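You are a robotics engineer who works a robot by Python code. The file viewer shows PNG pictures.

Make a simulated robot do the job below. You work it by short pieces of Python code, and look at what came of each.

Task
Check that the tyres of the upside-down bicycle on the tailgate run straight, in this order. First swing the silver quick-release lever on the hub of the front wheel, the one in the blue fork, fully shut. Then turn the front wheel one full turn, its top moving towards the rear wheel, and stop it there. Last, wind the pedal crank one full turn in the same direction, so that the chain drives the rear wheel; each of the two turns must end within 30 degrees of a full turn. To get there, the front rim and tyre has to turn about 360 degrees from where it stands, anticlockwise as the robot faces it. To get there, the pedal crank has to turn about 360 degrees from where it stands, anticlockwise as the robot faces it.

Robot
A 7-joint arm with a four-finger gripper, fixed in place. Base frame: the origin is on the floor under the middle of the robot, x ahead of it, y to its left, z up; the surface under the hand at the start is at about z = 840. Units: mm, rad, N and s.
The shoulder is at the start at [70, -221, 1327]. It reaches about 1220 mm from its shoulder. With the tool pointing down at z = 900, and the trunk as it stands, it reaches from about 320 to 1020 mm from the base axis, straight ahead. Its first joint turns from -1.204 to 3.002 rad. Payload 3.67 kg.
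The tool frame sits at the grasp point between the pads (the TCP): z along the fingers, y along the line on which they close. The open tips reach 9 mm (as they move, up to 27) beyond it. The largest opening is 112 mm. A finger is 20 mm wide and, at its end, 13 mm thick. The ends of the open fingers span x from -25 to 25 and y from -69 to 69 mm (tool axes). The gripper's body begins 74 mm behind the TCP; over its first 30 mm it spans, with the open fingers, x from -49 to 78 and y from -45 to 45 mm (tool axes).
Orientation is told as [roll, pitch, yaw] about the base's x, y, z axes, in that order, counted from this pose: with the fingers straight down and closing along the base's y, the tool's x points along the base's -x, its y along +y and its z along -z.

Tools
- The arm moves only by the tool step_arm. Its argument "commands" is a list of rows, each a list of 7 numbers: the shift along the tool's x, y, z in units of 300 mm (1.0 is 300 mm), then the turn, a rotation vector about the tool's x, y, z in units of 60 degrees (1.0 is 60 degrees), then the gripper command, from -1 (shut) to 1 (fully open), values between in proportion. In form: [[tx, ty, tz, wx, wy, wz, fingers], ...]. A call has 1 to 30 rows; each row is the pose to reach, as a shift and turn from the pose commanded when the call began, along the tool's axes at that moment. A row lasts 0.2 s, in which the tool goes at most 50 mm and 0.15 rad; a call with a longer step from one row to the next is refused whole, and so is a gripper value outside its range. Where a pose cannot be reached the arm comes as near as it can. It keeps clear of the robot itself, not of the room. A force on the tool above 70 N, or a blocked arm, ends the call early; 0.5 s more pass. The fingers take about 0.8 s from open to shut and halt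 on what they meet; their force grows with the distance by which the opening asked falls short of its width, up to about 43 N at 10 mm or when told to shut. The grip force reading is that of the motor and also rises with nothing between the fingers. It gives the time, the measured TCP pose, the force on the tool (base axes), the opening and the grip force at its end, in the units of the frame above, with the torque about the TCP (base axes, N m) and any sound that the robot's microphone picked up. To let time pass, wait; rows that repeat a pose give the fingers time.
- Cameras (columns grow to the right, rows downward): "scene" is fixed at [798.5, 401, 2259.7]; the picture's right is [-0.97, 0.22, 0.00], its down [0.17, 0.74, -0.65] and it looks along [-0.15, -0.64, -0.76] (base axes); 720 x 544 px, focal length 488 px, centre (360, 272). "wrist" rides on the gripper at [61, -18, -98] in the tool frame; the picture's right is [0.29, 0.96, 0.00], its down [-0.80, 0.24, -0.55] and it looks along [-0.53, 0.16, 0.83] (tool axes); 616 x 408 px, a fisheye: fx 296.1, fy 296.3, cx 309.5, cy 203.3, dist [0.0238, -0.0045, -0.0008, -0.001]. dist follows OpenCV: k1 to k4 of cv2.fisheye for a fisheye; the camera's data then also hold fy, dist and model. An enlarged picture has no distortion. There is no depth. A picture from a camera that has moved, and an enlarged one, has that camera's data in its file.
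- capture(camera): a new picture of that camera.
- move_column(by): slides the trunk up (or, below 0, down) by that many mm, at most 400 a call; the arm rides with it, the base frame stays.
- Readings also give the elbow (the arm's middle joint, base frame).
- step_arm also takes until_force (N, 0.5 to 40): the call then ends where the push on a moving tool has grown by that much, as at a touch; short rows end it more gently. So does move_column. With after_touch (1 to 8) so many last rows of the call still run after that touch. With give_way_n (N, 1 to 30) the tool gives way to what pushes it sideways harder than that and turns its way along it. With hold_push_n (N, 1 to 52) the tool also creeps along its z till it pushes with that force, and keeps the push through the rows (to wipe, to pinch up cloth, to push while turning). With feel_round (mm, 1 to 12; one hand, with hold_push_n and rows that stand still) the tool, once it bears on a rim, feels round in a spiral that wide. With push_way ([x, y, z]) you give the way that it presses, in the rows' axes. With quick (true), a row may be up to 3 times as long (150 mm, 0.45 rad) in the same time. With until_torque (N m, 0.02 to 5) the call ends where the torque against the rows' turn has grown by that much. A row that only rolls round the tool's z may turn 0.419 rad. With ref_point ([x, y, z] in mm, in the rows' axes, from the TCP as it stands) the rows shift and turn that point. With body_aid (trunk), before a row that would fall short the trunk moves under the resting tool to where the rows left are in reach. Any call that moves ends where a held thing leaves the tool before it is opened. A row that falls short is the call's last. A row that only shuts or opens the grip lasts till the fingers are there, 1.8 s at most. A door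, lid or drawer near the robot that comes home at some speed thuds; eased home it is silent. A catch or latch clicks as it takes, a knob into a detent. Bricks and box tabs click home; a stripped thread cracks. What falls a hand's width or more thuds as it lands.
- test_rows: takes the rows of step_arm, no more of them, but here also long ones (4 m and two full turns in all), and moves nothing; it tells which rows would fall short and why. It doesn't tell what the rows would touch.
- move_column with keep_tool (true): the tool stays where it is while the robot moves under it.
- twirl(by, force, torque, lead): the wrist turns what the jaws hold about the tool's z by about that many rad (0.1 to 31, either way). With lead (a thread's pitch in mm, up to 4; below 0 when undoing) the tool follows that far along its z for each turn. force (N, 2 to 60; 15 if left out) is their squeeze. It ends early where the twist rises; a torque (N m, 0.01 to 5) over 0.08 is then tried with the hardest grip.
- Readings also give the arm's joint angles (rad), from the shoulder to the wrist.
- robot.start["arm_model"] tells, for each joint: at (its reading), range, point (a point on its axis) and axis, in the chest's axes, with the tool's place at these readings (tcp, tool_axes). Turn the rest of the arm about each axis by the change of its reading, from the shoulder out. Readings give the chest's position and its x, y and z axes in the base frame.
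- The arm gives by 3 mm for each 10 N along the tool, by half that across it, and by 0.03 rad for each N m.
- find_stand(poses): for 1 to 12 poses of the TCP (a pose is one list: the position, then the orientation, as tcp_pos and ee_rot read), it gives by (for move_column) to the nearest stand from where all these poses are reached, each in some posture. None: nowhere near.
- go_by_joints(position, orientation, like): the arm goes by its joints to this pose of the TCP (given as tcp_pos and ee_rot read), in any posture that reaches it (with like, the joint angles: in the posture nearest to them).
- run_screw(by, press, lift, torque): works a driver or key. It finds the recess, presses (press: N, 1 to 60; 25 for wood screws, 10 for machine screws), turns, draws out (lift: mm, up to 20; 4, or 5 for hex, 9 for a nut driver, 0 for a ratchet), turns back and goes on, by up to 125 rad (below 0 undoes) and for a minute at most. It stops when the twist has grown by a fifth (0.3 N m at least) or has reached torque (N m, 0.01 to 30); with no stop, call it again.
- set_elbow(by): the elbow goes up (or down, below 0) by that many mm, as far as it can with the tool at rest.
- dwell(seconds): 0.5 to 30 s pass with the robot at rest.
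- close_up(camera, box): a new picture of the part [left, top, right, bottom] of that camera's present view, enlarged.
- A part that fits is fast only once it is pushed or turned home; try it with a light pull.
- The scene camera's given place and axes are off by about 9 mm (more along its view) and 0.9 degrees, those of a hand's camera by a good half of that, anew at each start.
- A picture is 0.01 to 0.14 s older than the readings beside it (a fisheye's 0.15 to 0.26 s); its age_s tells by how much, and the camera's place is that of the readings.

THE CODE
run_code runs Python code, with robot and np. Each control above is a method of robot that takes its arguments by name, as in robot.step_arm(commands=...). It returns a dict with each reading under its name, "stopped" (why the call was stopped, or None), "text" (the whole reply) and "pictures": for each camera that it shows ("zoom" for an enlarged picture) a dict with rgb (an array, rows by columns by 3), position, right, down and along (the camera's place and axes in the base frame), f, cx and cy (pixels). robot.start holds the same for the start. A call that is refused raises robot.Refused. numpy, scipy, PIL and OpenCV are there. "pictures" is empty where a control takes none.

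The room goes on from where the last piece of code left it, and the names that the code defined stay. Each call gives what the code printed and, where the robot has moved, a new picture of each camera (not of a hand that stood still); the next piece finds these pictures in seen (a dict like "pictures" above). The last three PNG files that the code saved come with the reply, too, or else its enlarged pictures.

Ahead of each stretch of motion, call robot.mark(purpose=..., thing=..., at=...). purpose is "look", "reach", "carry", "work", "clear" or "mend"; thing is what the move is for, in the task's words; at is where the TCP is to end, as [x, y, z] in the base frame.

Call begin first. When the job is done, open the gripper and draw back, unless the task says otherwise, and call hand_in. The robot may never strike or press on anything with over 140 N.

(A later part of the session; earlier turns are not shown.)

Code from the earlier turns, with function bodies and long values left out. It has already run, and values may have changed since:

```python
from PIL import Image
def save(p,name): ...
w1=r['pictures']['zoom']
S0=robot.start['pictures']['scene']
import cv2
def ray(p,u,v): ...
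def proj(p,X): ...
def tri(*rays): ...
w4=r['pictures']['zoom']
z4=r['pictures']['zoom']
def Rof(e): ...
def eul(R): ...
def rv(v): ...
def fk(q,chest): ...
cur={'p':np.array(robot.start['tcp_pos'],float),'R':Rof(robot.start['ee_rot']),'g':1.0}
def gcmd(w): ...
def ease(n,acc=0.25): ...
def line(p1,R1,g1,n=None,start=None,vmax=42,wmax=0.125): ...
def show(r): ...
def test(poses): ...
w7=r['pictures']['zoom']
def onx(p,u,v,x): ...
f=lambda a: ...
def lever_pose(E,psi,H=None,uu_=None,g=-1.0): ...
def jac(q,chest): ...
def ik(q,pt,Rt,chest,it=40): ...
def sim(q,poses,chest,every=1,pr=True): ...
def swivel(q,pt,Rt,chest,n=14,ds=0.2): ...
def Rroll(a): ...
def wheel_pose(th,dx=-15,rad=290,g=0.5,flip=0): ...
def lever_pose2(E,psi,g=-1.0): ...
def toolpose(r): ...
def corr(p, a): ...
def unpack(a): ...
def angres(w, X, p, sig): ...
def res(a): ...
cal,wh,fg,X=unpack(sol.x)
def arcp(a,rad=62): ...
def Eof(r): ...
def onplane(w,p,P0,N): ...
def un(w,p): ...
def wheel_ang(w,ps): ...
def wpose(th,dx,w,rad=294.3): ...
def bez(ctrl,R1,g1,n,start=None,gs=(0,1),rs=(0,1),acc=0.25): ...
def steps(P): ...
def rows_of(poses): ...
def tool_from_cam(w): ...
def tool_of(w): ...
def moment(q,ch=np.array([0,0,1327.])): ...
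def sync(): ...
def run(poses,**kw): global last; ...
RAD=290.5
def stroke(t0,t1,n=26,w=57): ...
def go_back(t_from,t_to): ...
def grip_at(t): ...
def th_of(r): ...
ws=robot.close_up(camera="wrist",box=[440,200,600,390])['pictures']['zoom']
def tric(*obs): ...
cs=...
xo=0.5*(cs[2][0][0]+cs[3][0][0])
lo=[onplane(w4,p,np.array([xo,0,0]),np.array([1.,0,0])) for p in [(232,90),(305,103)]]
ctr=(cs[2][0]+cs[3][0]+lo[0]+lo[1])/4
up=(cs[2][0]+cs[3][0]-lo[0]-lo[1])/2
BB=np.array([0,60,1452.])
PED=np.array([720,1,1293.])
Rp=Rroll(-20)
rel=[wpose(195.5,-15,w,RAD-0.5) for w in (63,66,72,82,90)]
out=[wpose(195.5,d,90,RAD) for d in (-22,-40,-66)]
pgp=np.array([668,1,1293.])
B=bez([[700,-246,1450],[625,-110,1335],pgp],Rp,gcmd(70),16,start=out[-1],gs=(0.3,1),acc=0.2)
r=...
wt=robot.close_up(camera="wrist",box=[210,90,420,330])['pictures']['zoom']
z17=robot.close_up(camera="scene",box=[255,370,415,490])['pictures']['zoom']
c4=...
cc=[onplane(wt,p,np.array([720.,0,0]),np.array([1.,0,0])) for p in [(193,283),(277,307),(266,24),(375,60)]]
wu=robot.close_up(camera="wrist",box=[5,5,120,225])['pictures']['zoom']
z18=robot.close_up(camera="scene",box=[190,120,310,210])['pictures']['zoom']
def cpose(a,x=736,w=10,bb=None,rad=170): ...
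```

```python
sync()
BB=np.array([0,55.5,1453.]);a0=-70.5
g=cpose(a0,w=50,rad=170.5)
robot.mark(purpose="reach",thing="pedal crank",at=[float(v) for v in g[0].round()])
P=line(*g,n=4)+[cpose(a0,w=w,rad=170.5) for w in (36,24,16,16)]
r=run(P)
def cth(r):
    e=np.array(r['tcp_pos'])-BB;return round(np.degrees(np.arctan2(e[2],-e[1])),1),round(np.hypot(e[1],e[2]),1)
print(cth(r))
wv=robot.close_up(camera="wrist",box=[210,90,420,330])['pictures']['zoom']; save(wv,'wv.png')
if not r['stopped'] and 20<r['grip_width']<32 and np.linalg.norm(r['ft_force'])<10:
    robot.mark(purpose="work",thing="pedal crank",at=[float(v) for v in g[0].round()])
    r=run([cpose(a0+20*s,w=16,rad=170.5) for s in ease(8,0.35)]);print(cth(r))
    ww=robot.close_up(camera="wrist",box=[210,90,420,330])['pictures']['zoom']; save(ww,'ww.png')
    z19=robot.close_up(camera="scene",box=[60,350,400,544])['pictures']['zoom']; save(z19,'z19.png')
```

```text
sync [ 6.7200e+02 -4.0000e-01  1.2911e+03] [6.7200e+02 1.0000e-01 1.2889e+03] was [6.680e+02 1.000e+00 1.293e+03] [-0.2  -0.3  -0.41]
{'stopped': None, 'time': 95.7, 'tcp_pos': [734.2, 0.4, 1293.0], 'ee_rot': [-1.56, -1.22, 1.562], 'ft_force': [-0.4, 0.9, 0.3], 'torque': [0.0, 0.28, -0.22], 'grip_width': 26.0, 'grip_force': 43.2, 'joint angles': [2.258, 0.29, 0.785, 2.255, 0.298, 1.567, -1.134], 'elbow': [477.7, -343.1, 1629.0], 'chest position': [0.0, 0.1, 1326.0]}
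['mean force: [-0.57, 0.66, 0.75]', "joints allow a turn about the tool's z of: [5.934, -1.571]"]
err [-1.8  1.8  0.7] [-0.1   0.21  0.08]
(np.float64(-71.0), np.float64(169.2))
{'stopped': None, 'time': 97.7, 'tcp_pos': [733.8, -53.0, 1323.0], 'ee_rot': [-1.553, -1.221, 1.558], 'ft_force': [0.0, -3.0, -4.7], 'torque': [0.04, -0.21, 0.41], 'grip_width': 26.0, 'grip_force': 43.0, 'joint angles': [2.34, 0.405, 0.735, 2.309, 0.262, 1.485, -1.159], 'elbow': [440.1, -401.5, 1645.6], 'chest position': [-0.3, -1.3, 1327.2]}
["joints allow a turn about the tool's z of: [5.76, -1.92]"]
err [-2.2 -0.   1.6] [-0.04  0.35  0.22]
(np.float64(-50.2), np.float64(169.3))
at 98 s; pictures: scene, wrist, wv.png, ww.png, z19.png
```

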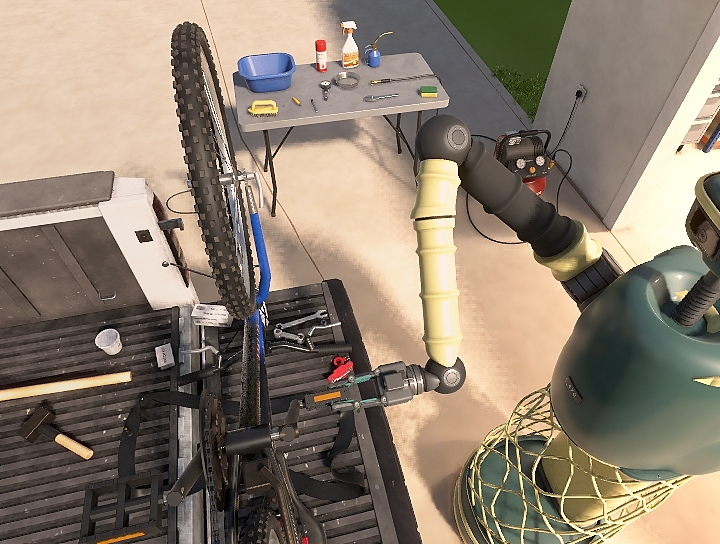

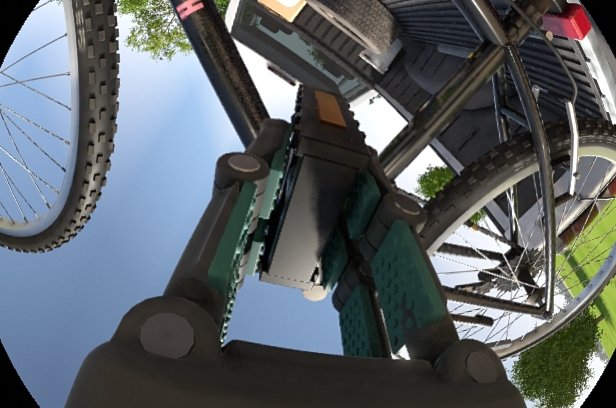

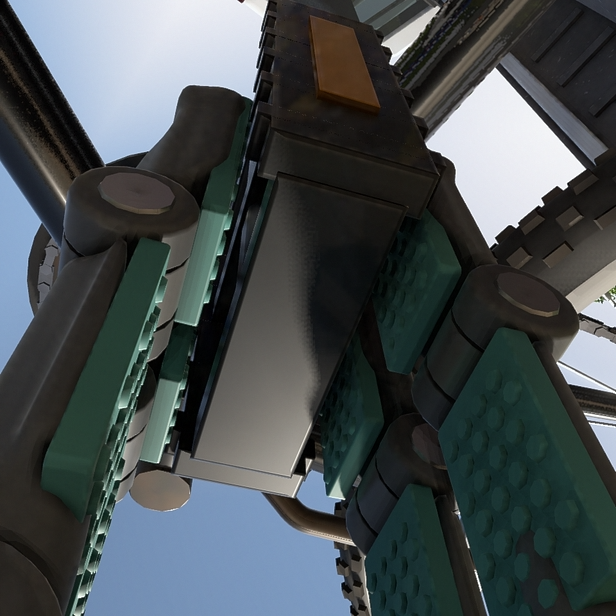

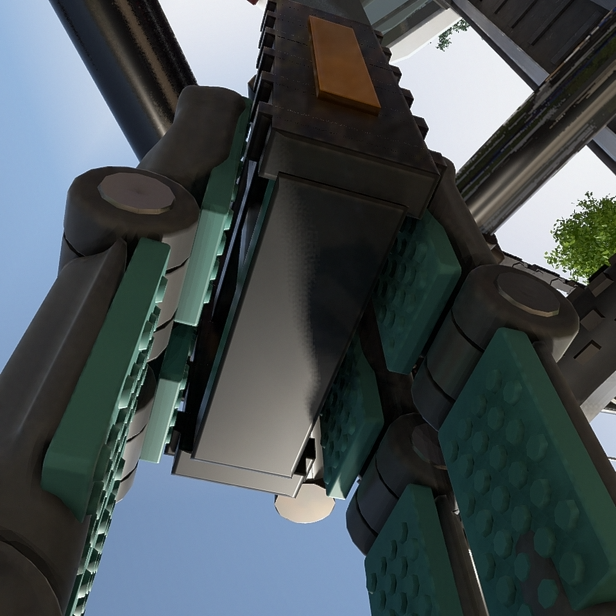

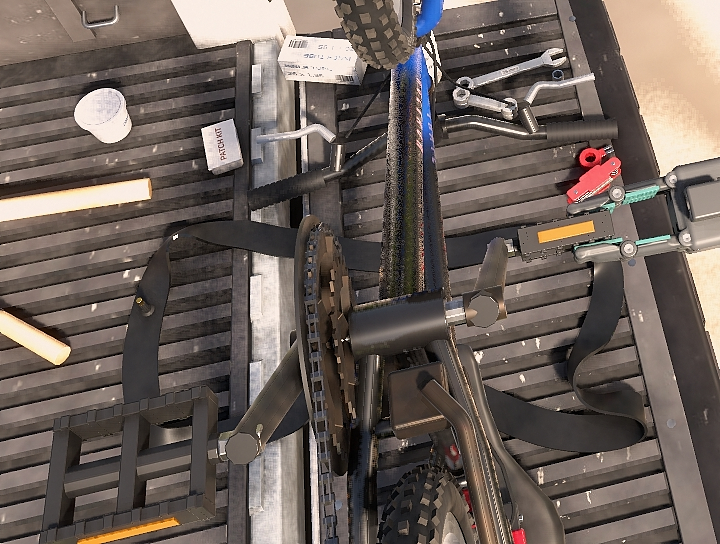

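```python
e=cpose(a0+360,w=16,rad=170.8)
robot.mark(purpose="work",thing="pedal crank",at=[float(v) for v in e[0].round()])
P1=[cpose(a0+20+180*s,w=16,rad=171) for s in ease(27,0.15)];print(steps(P1))
r=run(P1);print(cth(r))
Wm=robot.capture(camera="wrist")['pictures']['wrist'];save(Wm,'wmid.png')
Sm=robot.capture(camera="scene")['pictures']['scene'];save(Sm,'smid.png')
if not r['stopped'] and 23<r['grip_width']<30 and np.linalg.norm(r['ft_force'])<20:
    P2=[cpose(a0+200+160*s,w=16,rad=171) for s in ease(28,0.25)]
    r=run(P2);print(cth(r))
    z20=robot.close_up(camera="scene",box=[60,350,400,544])['pictures']['zoom']; save(z20,'z20.png')
```

```text
(np.float64(23.4), 0.0)
{'stopped': None, 'time': 104.3, 'tcp_pos': [733.7, 165.3, 1585.1], 'ee_rot': [-1.525, -1.218, 1.52], 'ft_force': [-6.6, -5.3, -7.0], 'torque': [0.01, 0.82, -0.44], 'grip_width': 26.0, 'grip_force': 43.1, 'joint angles': [2.62, 0.108, 1.044, 1.892, 0.88, 1.265, -1.457], 'elbow': [345.7, -245.1, 1765.0], 'chest position': [0.6, -1.2, 1325.0]}
["joints allow a turn about the tool's z of: [5.934, -1.745]"]
err [-2.3  1.   0.2] [-0.19  0.91 -0.45]
(np.float64(129.7), np.float64(171.8))
{'stopped': None, 'time': 110.9, 'tcp_pos': [733.7, 1.8, 1292.7], 'ee_rot': [-1.574, -1.221, 1.579], 'ft_force': [-2.9, -0.4, -2.9], 'torque': [-0.01, 0.36, -0.16], 'grip_width': 26.0, 'grip_force': 43.0, 'joint angles': [2.393, 0.136, 0.637, 2.257, 0.367, 1.497, -0.925], 'elbow': [447.2, -268.0, 1688.2], 'chest position': [-0.2, -0.7, 1326.9]}
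["joints allow a turn about the tool's z of: [5.934, -1.047]"]
err [-2.3  3.4  0.9] [-0.04 -0.06  0.3 ]
(np.float64(-71.5), np.float64(169.1))
at 111 s; pictures: scene, wrist, wmid.png, smid.png, z20.png
```

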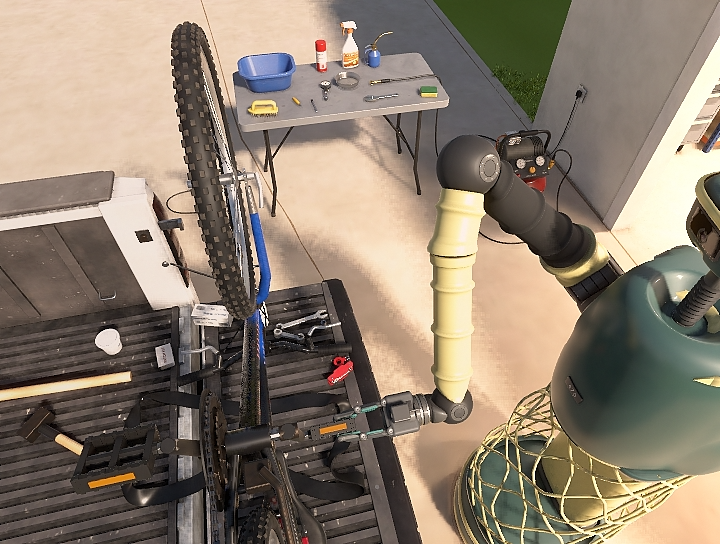

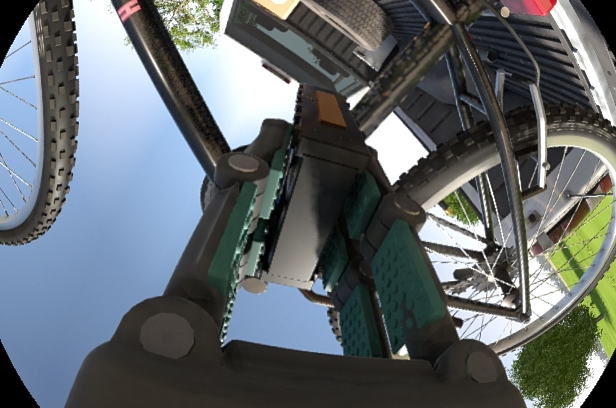

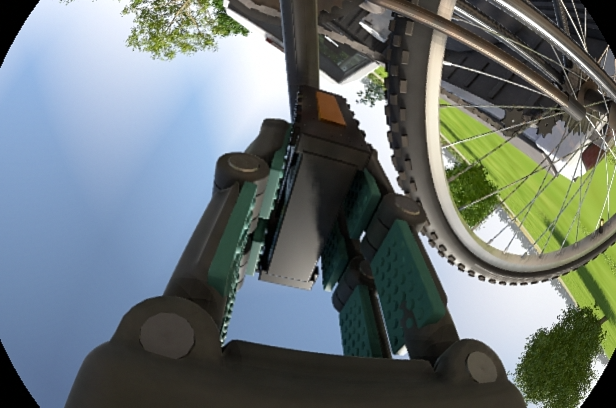

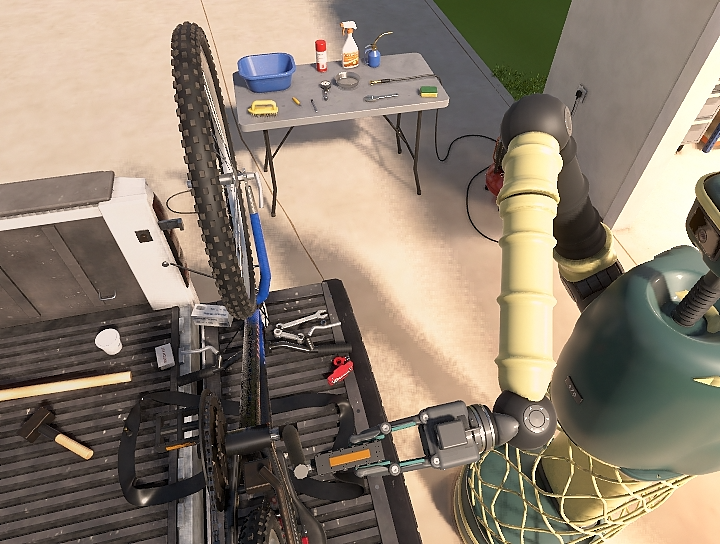

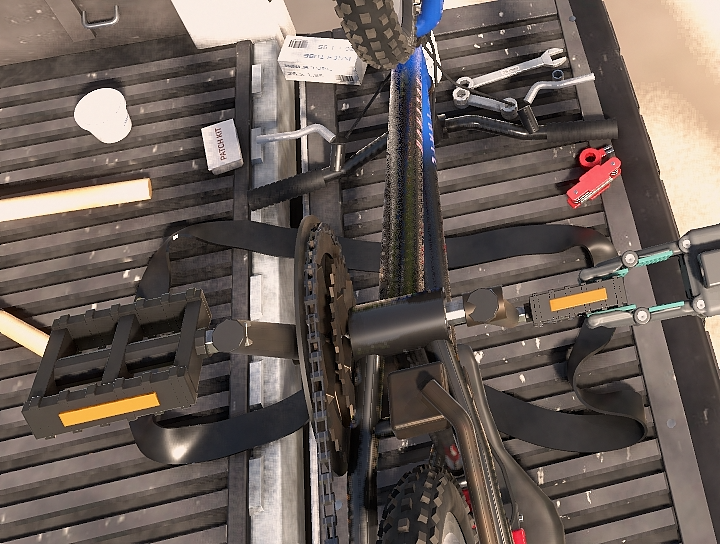

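```python
import time
a=robot.close_up(camera="wrist",box=[430,90,610,350])['pictures']['zoom'];save(a,'ra.png')
time.sleep(0.6)
b=robot.close_up(camera="wrist",box=[430,90,610,350])['pictures']['zoom'];save(b,'rb.png')
print(np.abs(a['rgb'].astype(float)-b['rgb']).mean())
```

```text
13.181118056726824
at 114 s; pictures: ra.png, rb.png
```

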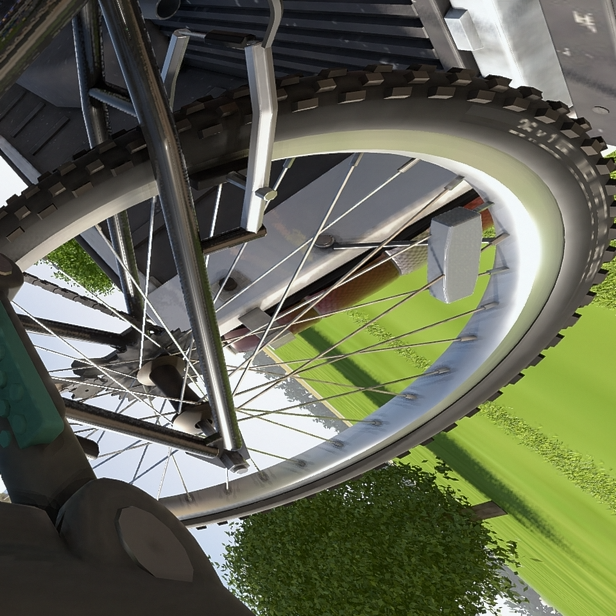

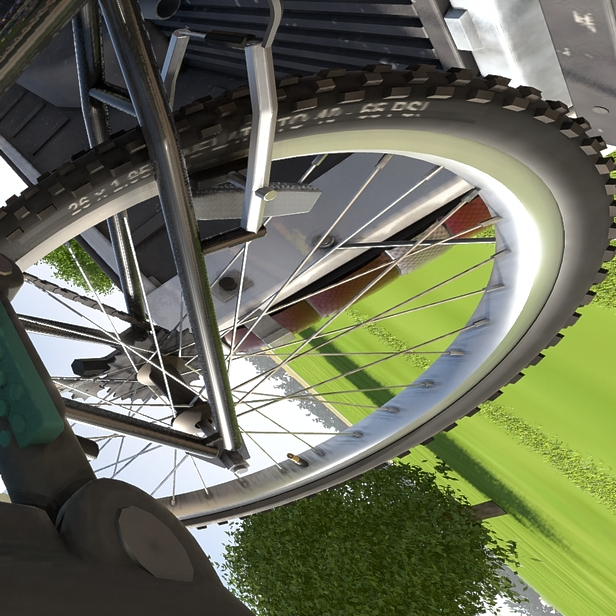

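```python
r=robot.dwell(seconds=12);last=r;print(r['text'])
a=robot.close_up(camera="wrist",box=[430,90,610,350])['pictures']['zoom'];save(a,'ra.png')
time.sleep(0.5)
b=robot.close_up(camera="wrist",box=[430,90,610,350])['pictures']['zoom'];save(b,'rb.png')
print(np.abs(a['rgb'].astype(float)-b['rgb']).mean())
```

```text
time: 128.0
tcp_pos: [733.9, 1.8, 1292.8]
ee_rot: [-1.574, -1.221, 1.58]
ft_force: [-2.4, 0.4, -1.1]
mean force: [-3.04, -0.12, -1.41]
torque: [0.0, -0.51, 0.44]
grip_width: 26.0
grip_force: 42.3
joint angles: [2.393, 0.136, 0.637, 2.257, 0.363, 1.497, -0.925]
elbow: [442.8, -270.3, 1684.3]
trunk travel left (down, up): [-774.0, 66.0]
chest position: [-0.1, -0.4, 1327.0]
chest axes: [[1.0, 0.0, 0.0001], [0.0, 1.0, 0.0002], [-0.0001, -0.0002, 1.0]]
1.1392352912239276
at 128 s; pictures: scene, wrist, ra.png, rb.png
```

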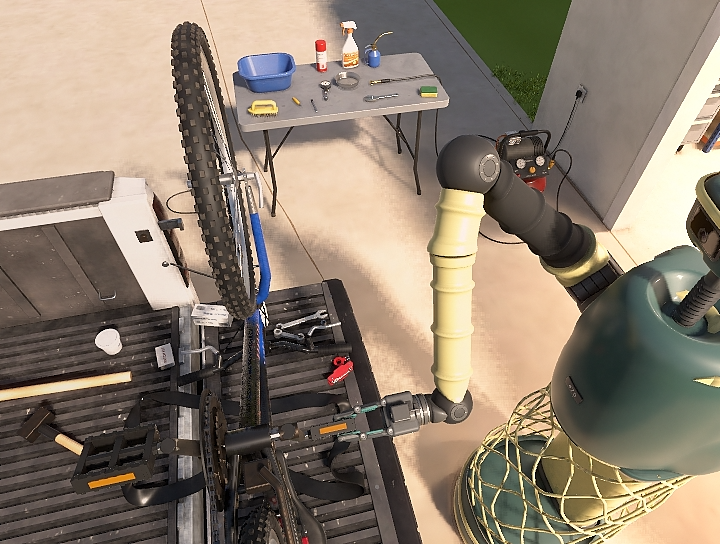

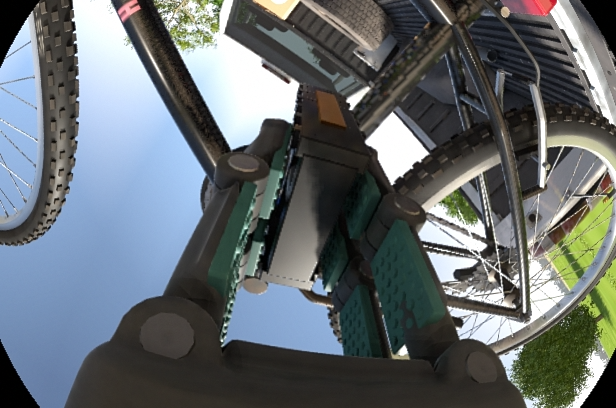

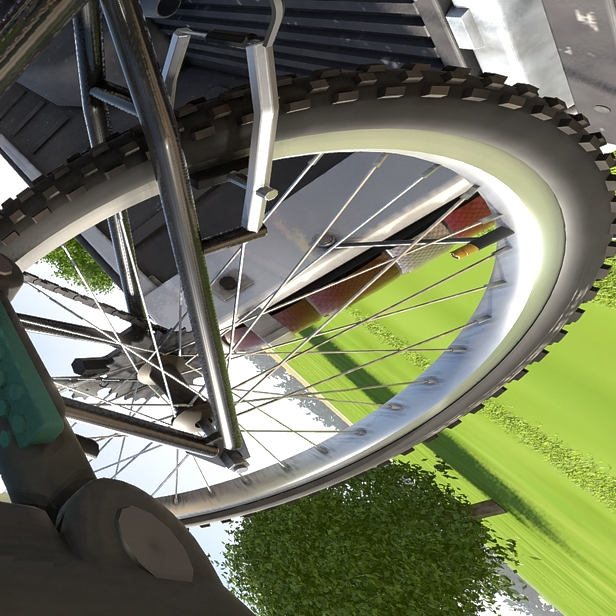

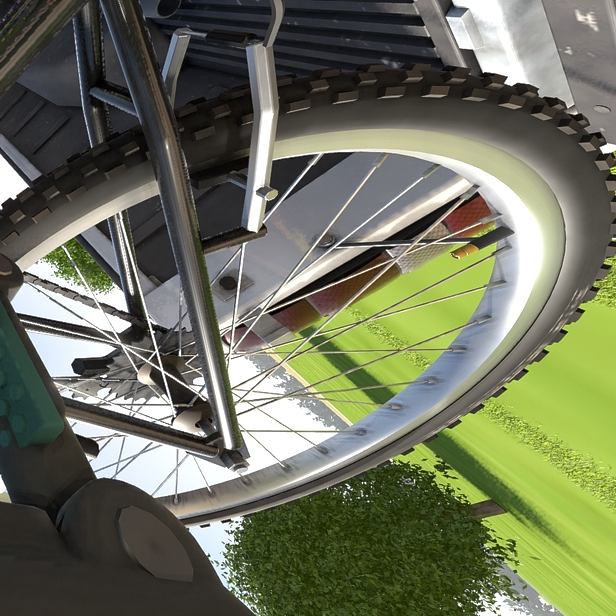

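```python
p0=cur['p'].copy()
A=[(p0,Rp,gcmd(w)) for w in (28,40,58)]
B=bez([[665,0,1292],[630,0,1320],[615,-10,1450]],Rp,1.0,10,start=A[-1],gs=(0,0.7))
t=robot.test_rows(commands=rows_of(A+B));print(t['text'],steps(A+B))
if 'every row' in t['text']:
    robot.mark(purpose="clear",thing="pedal crank",at=[615,-10,1450])
    r=run(A+B)
    z21=robot.close_up(camera="scene",box=[60,350,400,544])['pictures']['zoom']; save(z21,'z21.png')
    z22=robot.close_up(camera="scene",box=[190,120,310,210])['pictures']['zoom']; save(z22,'z22.png')
    S2=robot.capture(camera="scene")['pictures']['scene']
    ga=cv2.cvtColor(np.asarray(S0['rgb']).astype(np.uint8),cv2.COLOR_RGB2GRAY);gb=cv2.cvtColor(np.asarray(S2['rgb']).astype(np.uint8),cv2.COLOR_RGB2GRAY)
    Image.fromarray(np.dstack([ga,gb,gb])[:,:460]).resize((920,1088),Image.LANCZOS).save('d.png')
```

```text
every row is in reach (np.float64(30.1), 0.0)
{'stopped': None, 'time': 132.1, 'tcp_pos': [614.7, -9.9, 1449.8], 'ee_rot': [-1.558, -1.223, 1.562], 'ft_force': [0.1, 0.0, 0.0], 'torque': [0.01, -0.02, -0.04], 'grip_width': 112.1, 'grip_force': 0.1, 'joint angles': [2.712, 0.316, 0.853, 2.459, 0.649, 1.433, -1.122], 'elbow': [301.6, -354.7, 1776.4], 'chest position': [0.3, -0.4, 1326.8]}
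["joints allow a turn about the tool's z of: [6.109, -2.094]"]
err [-0.3  0.1 -0.2] [0.07 0.25 0.19]
at 132 s; pictures: scene, wrist, z21.png, z22.png, d.png
```

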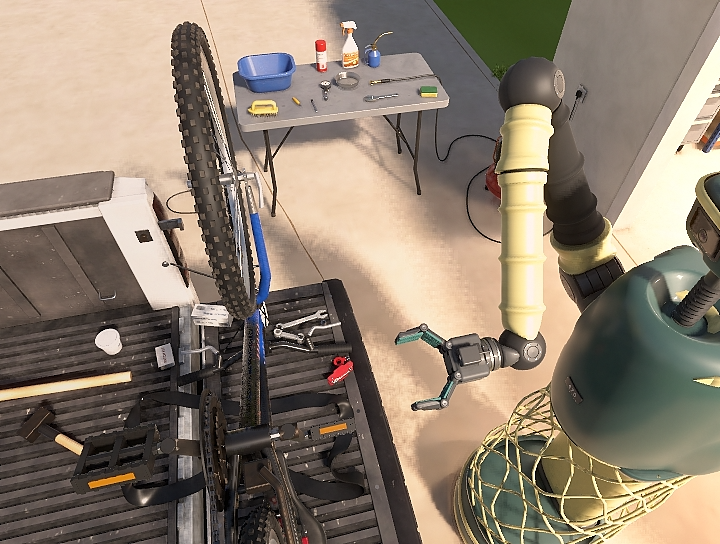

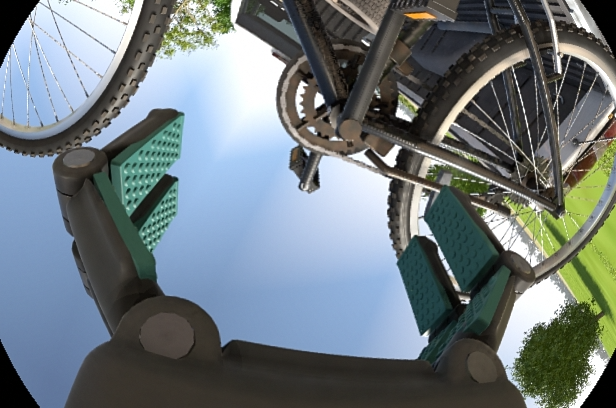

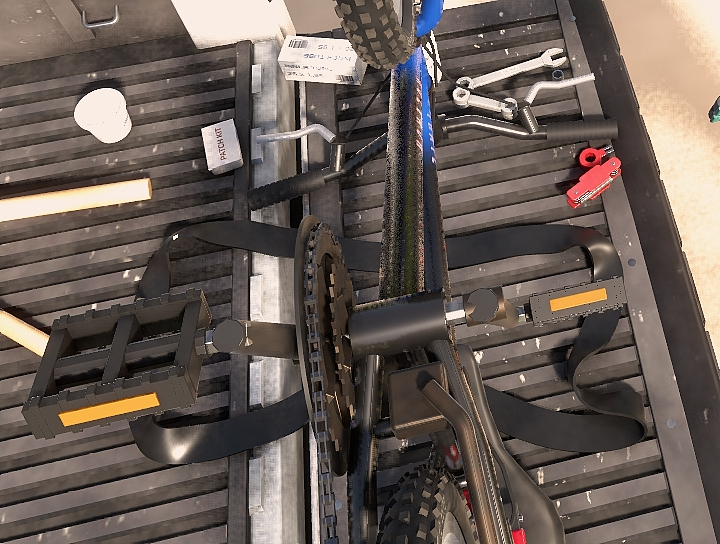

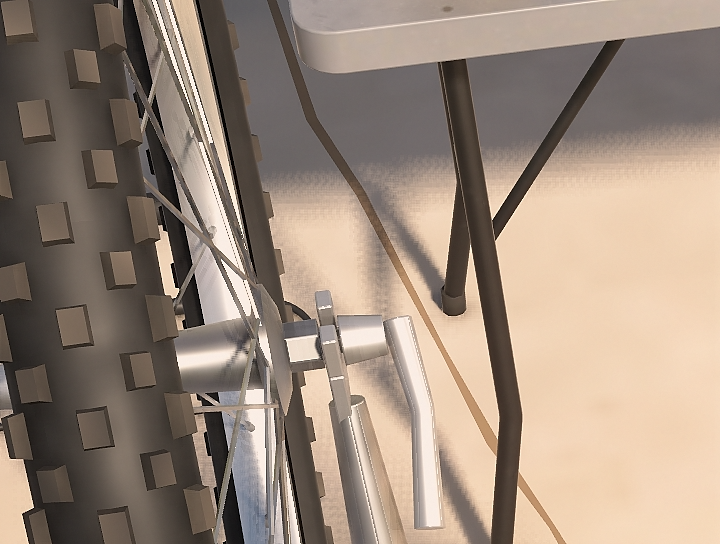

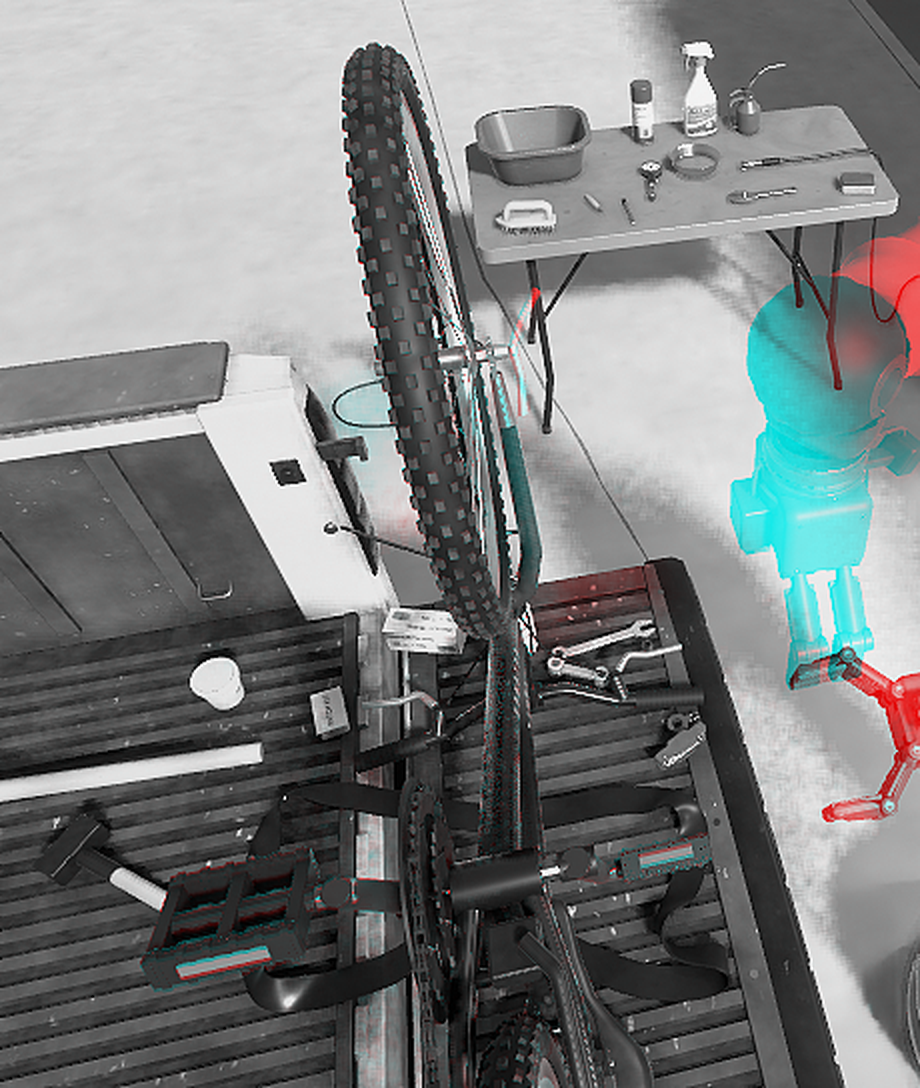

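Request:
hand_in()

```text
Handed in.
```

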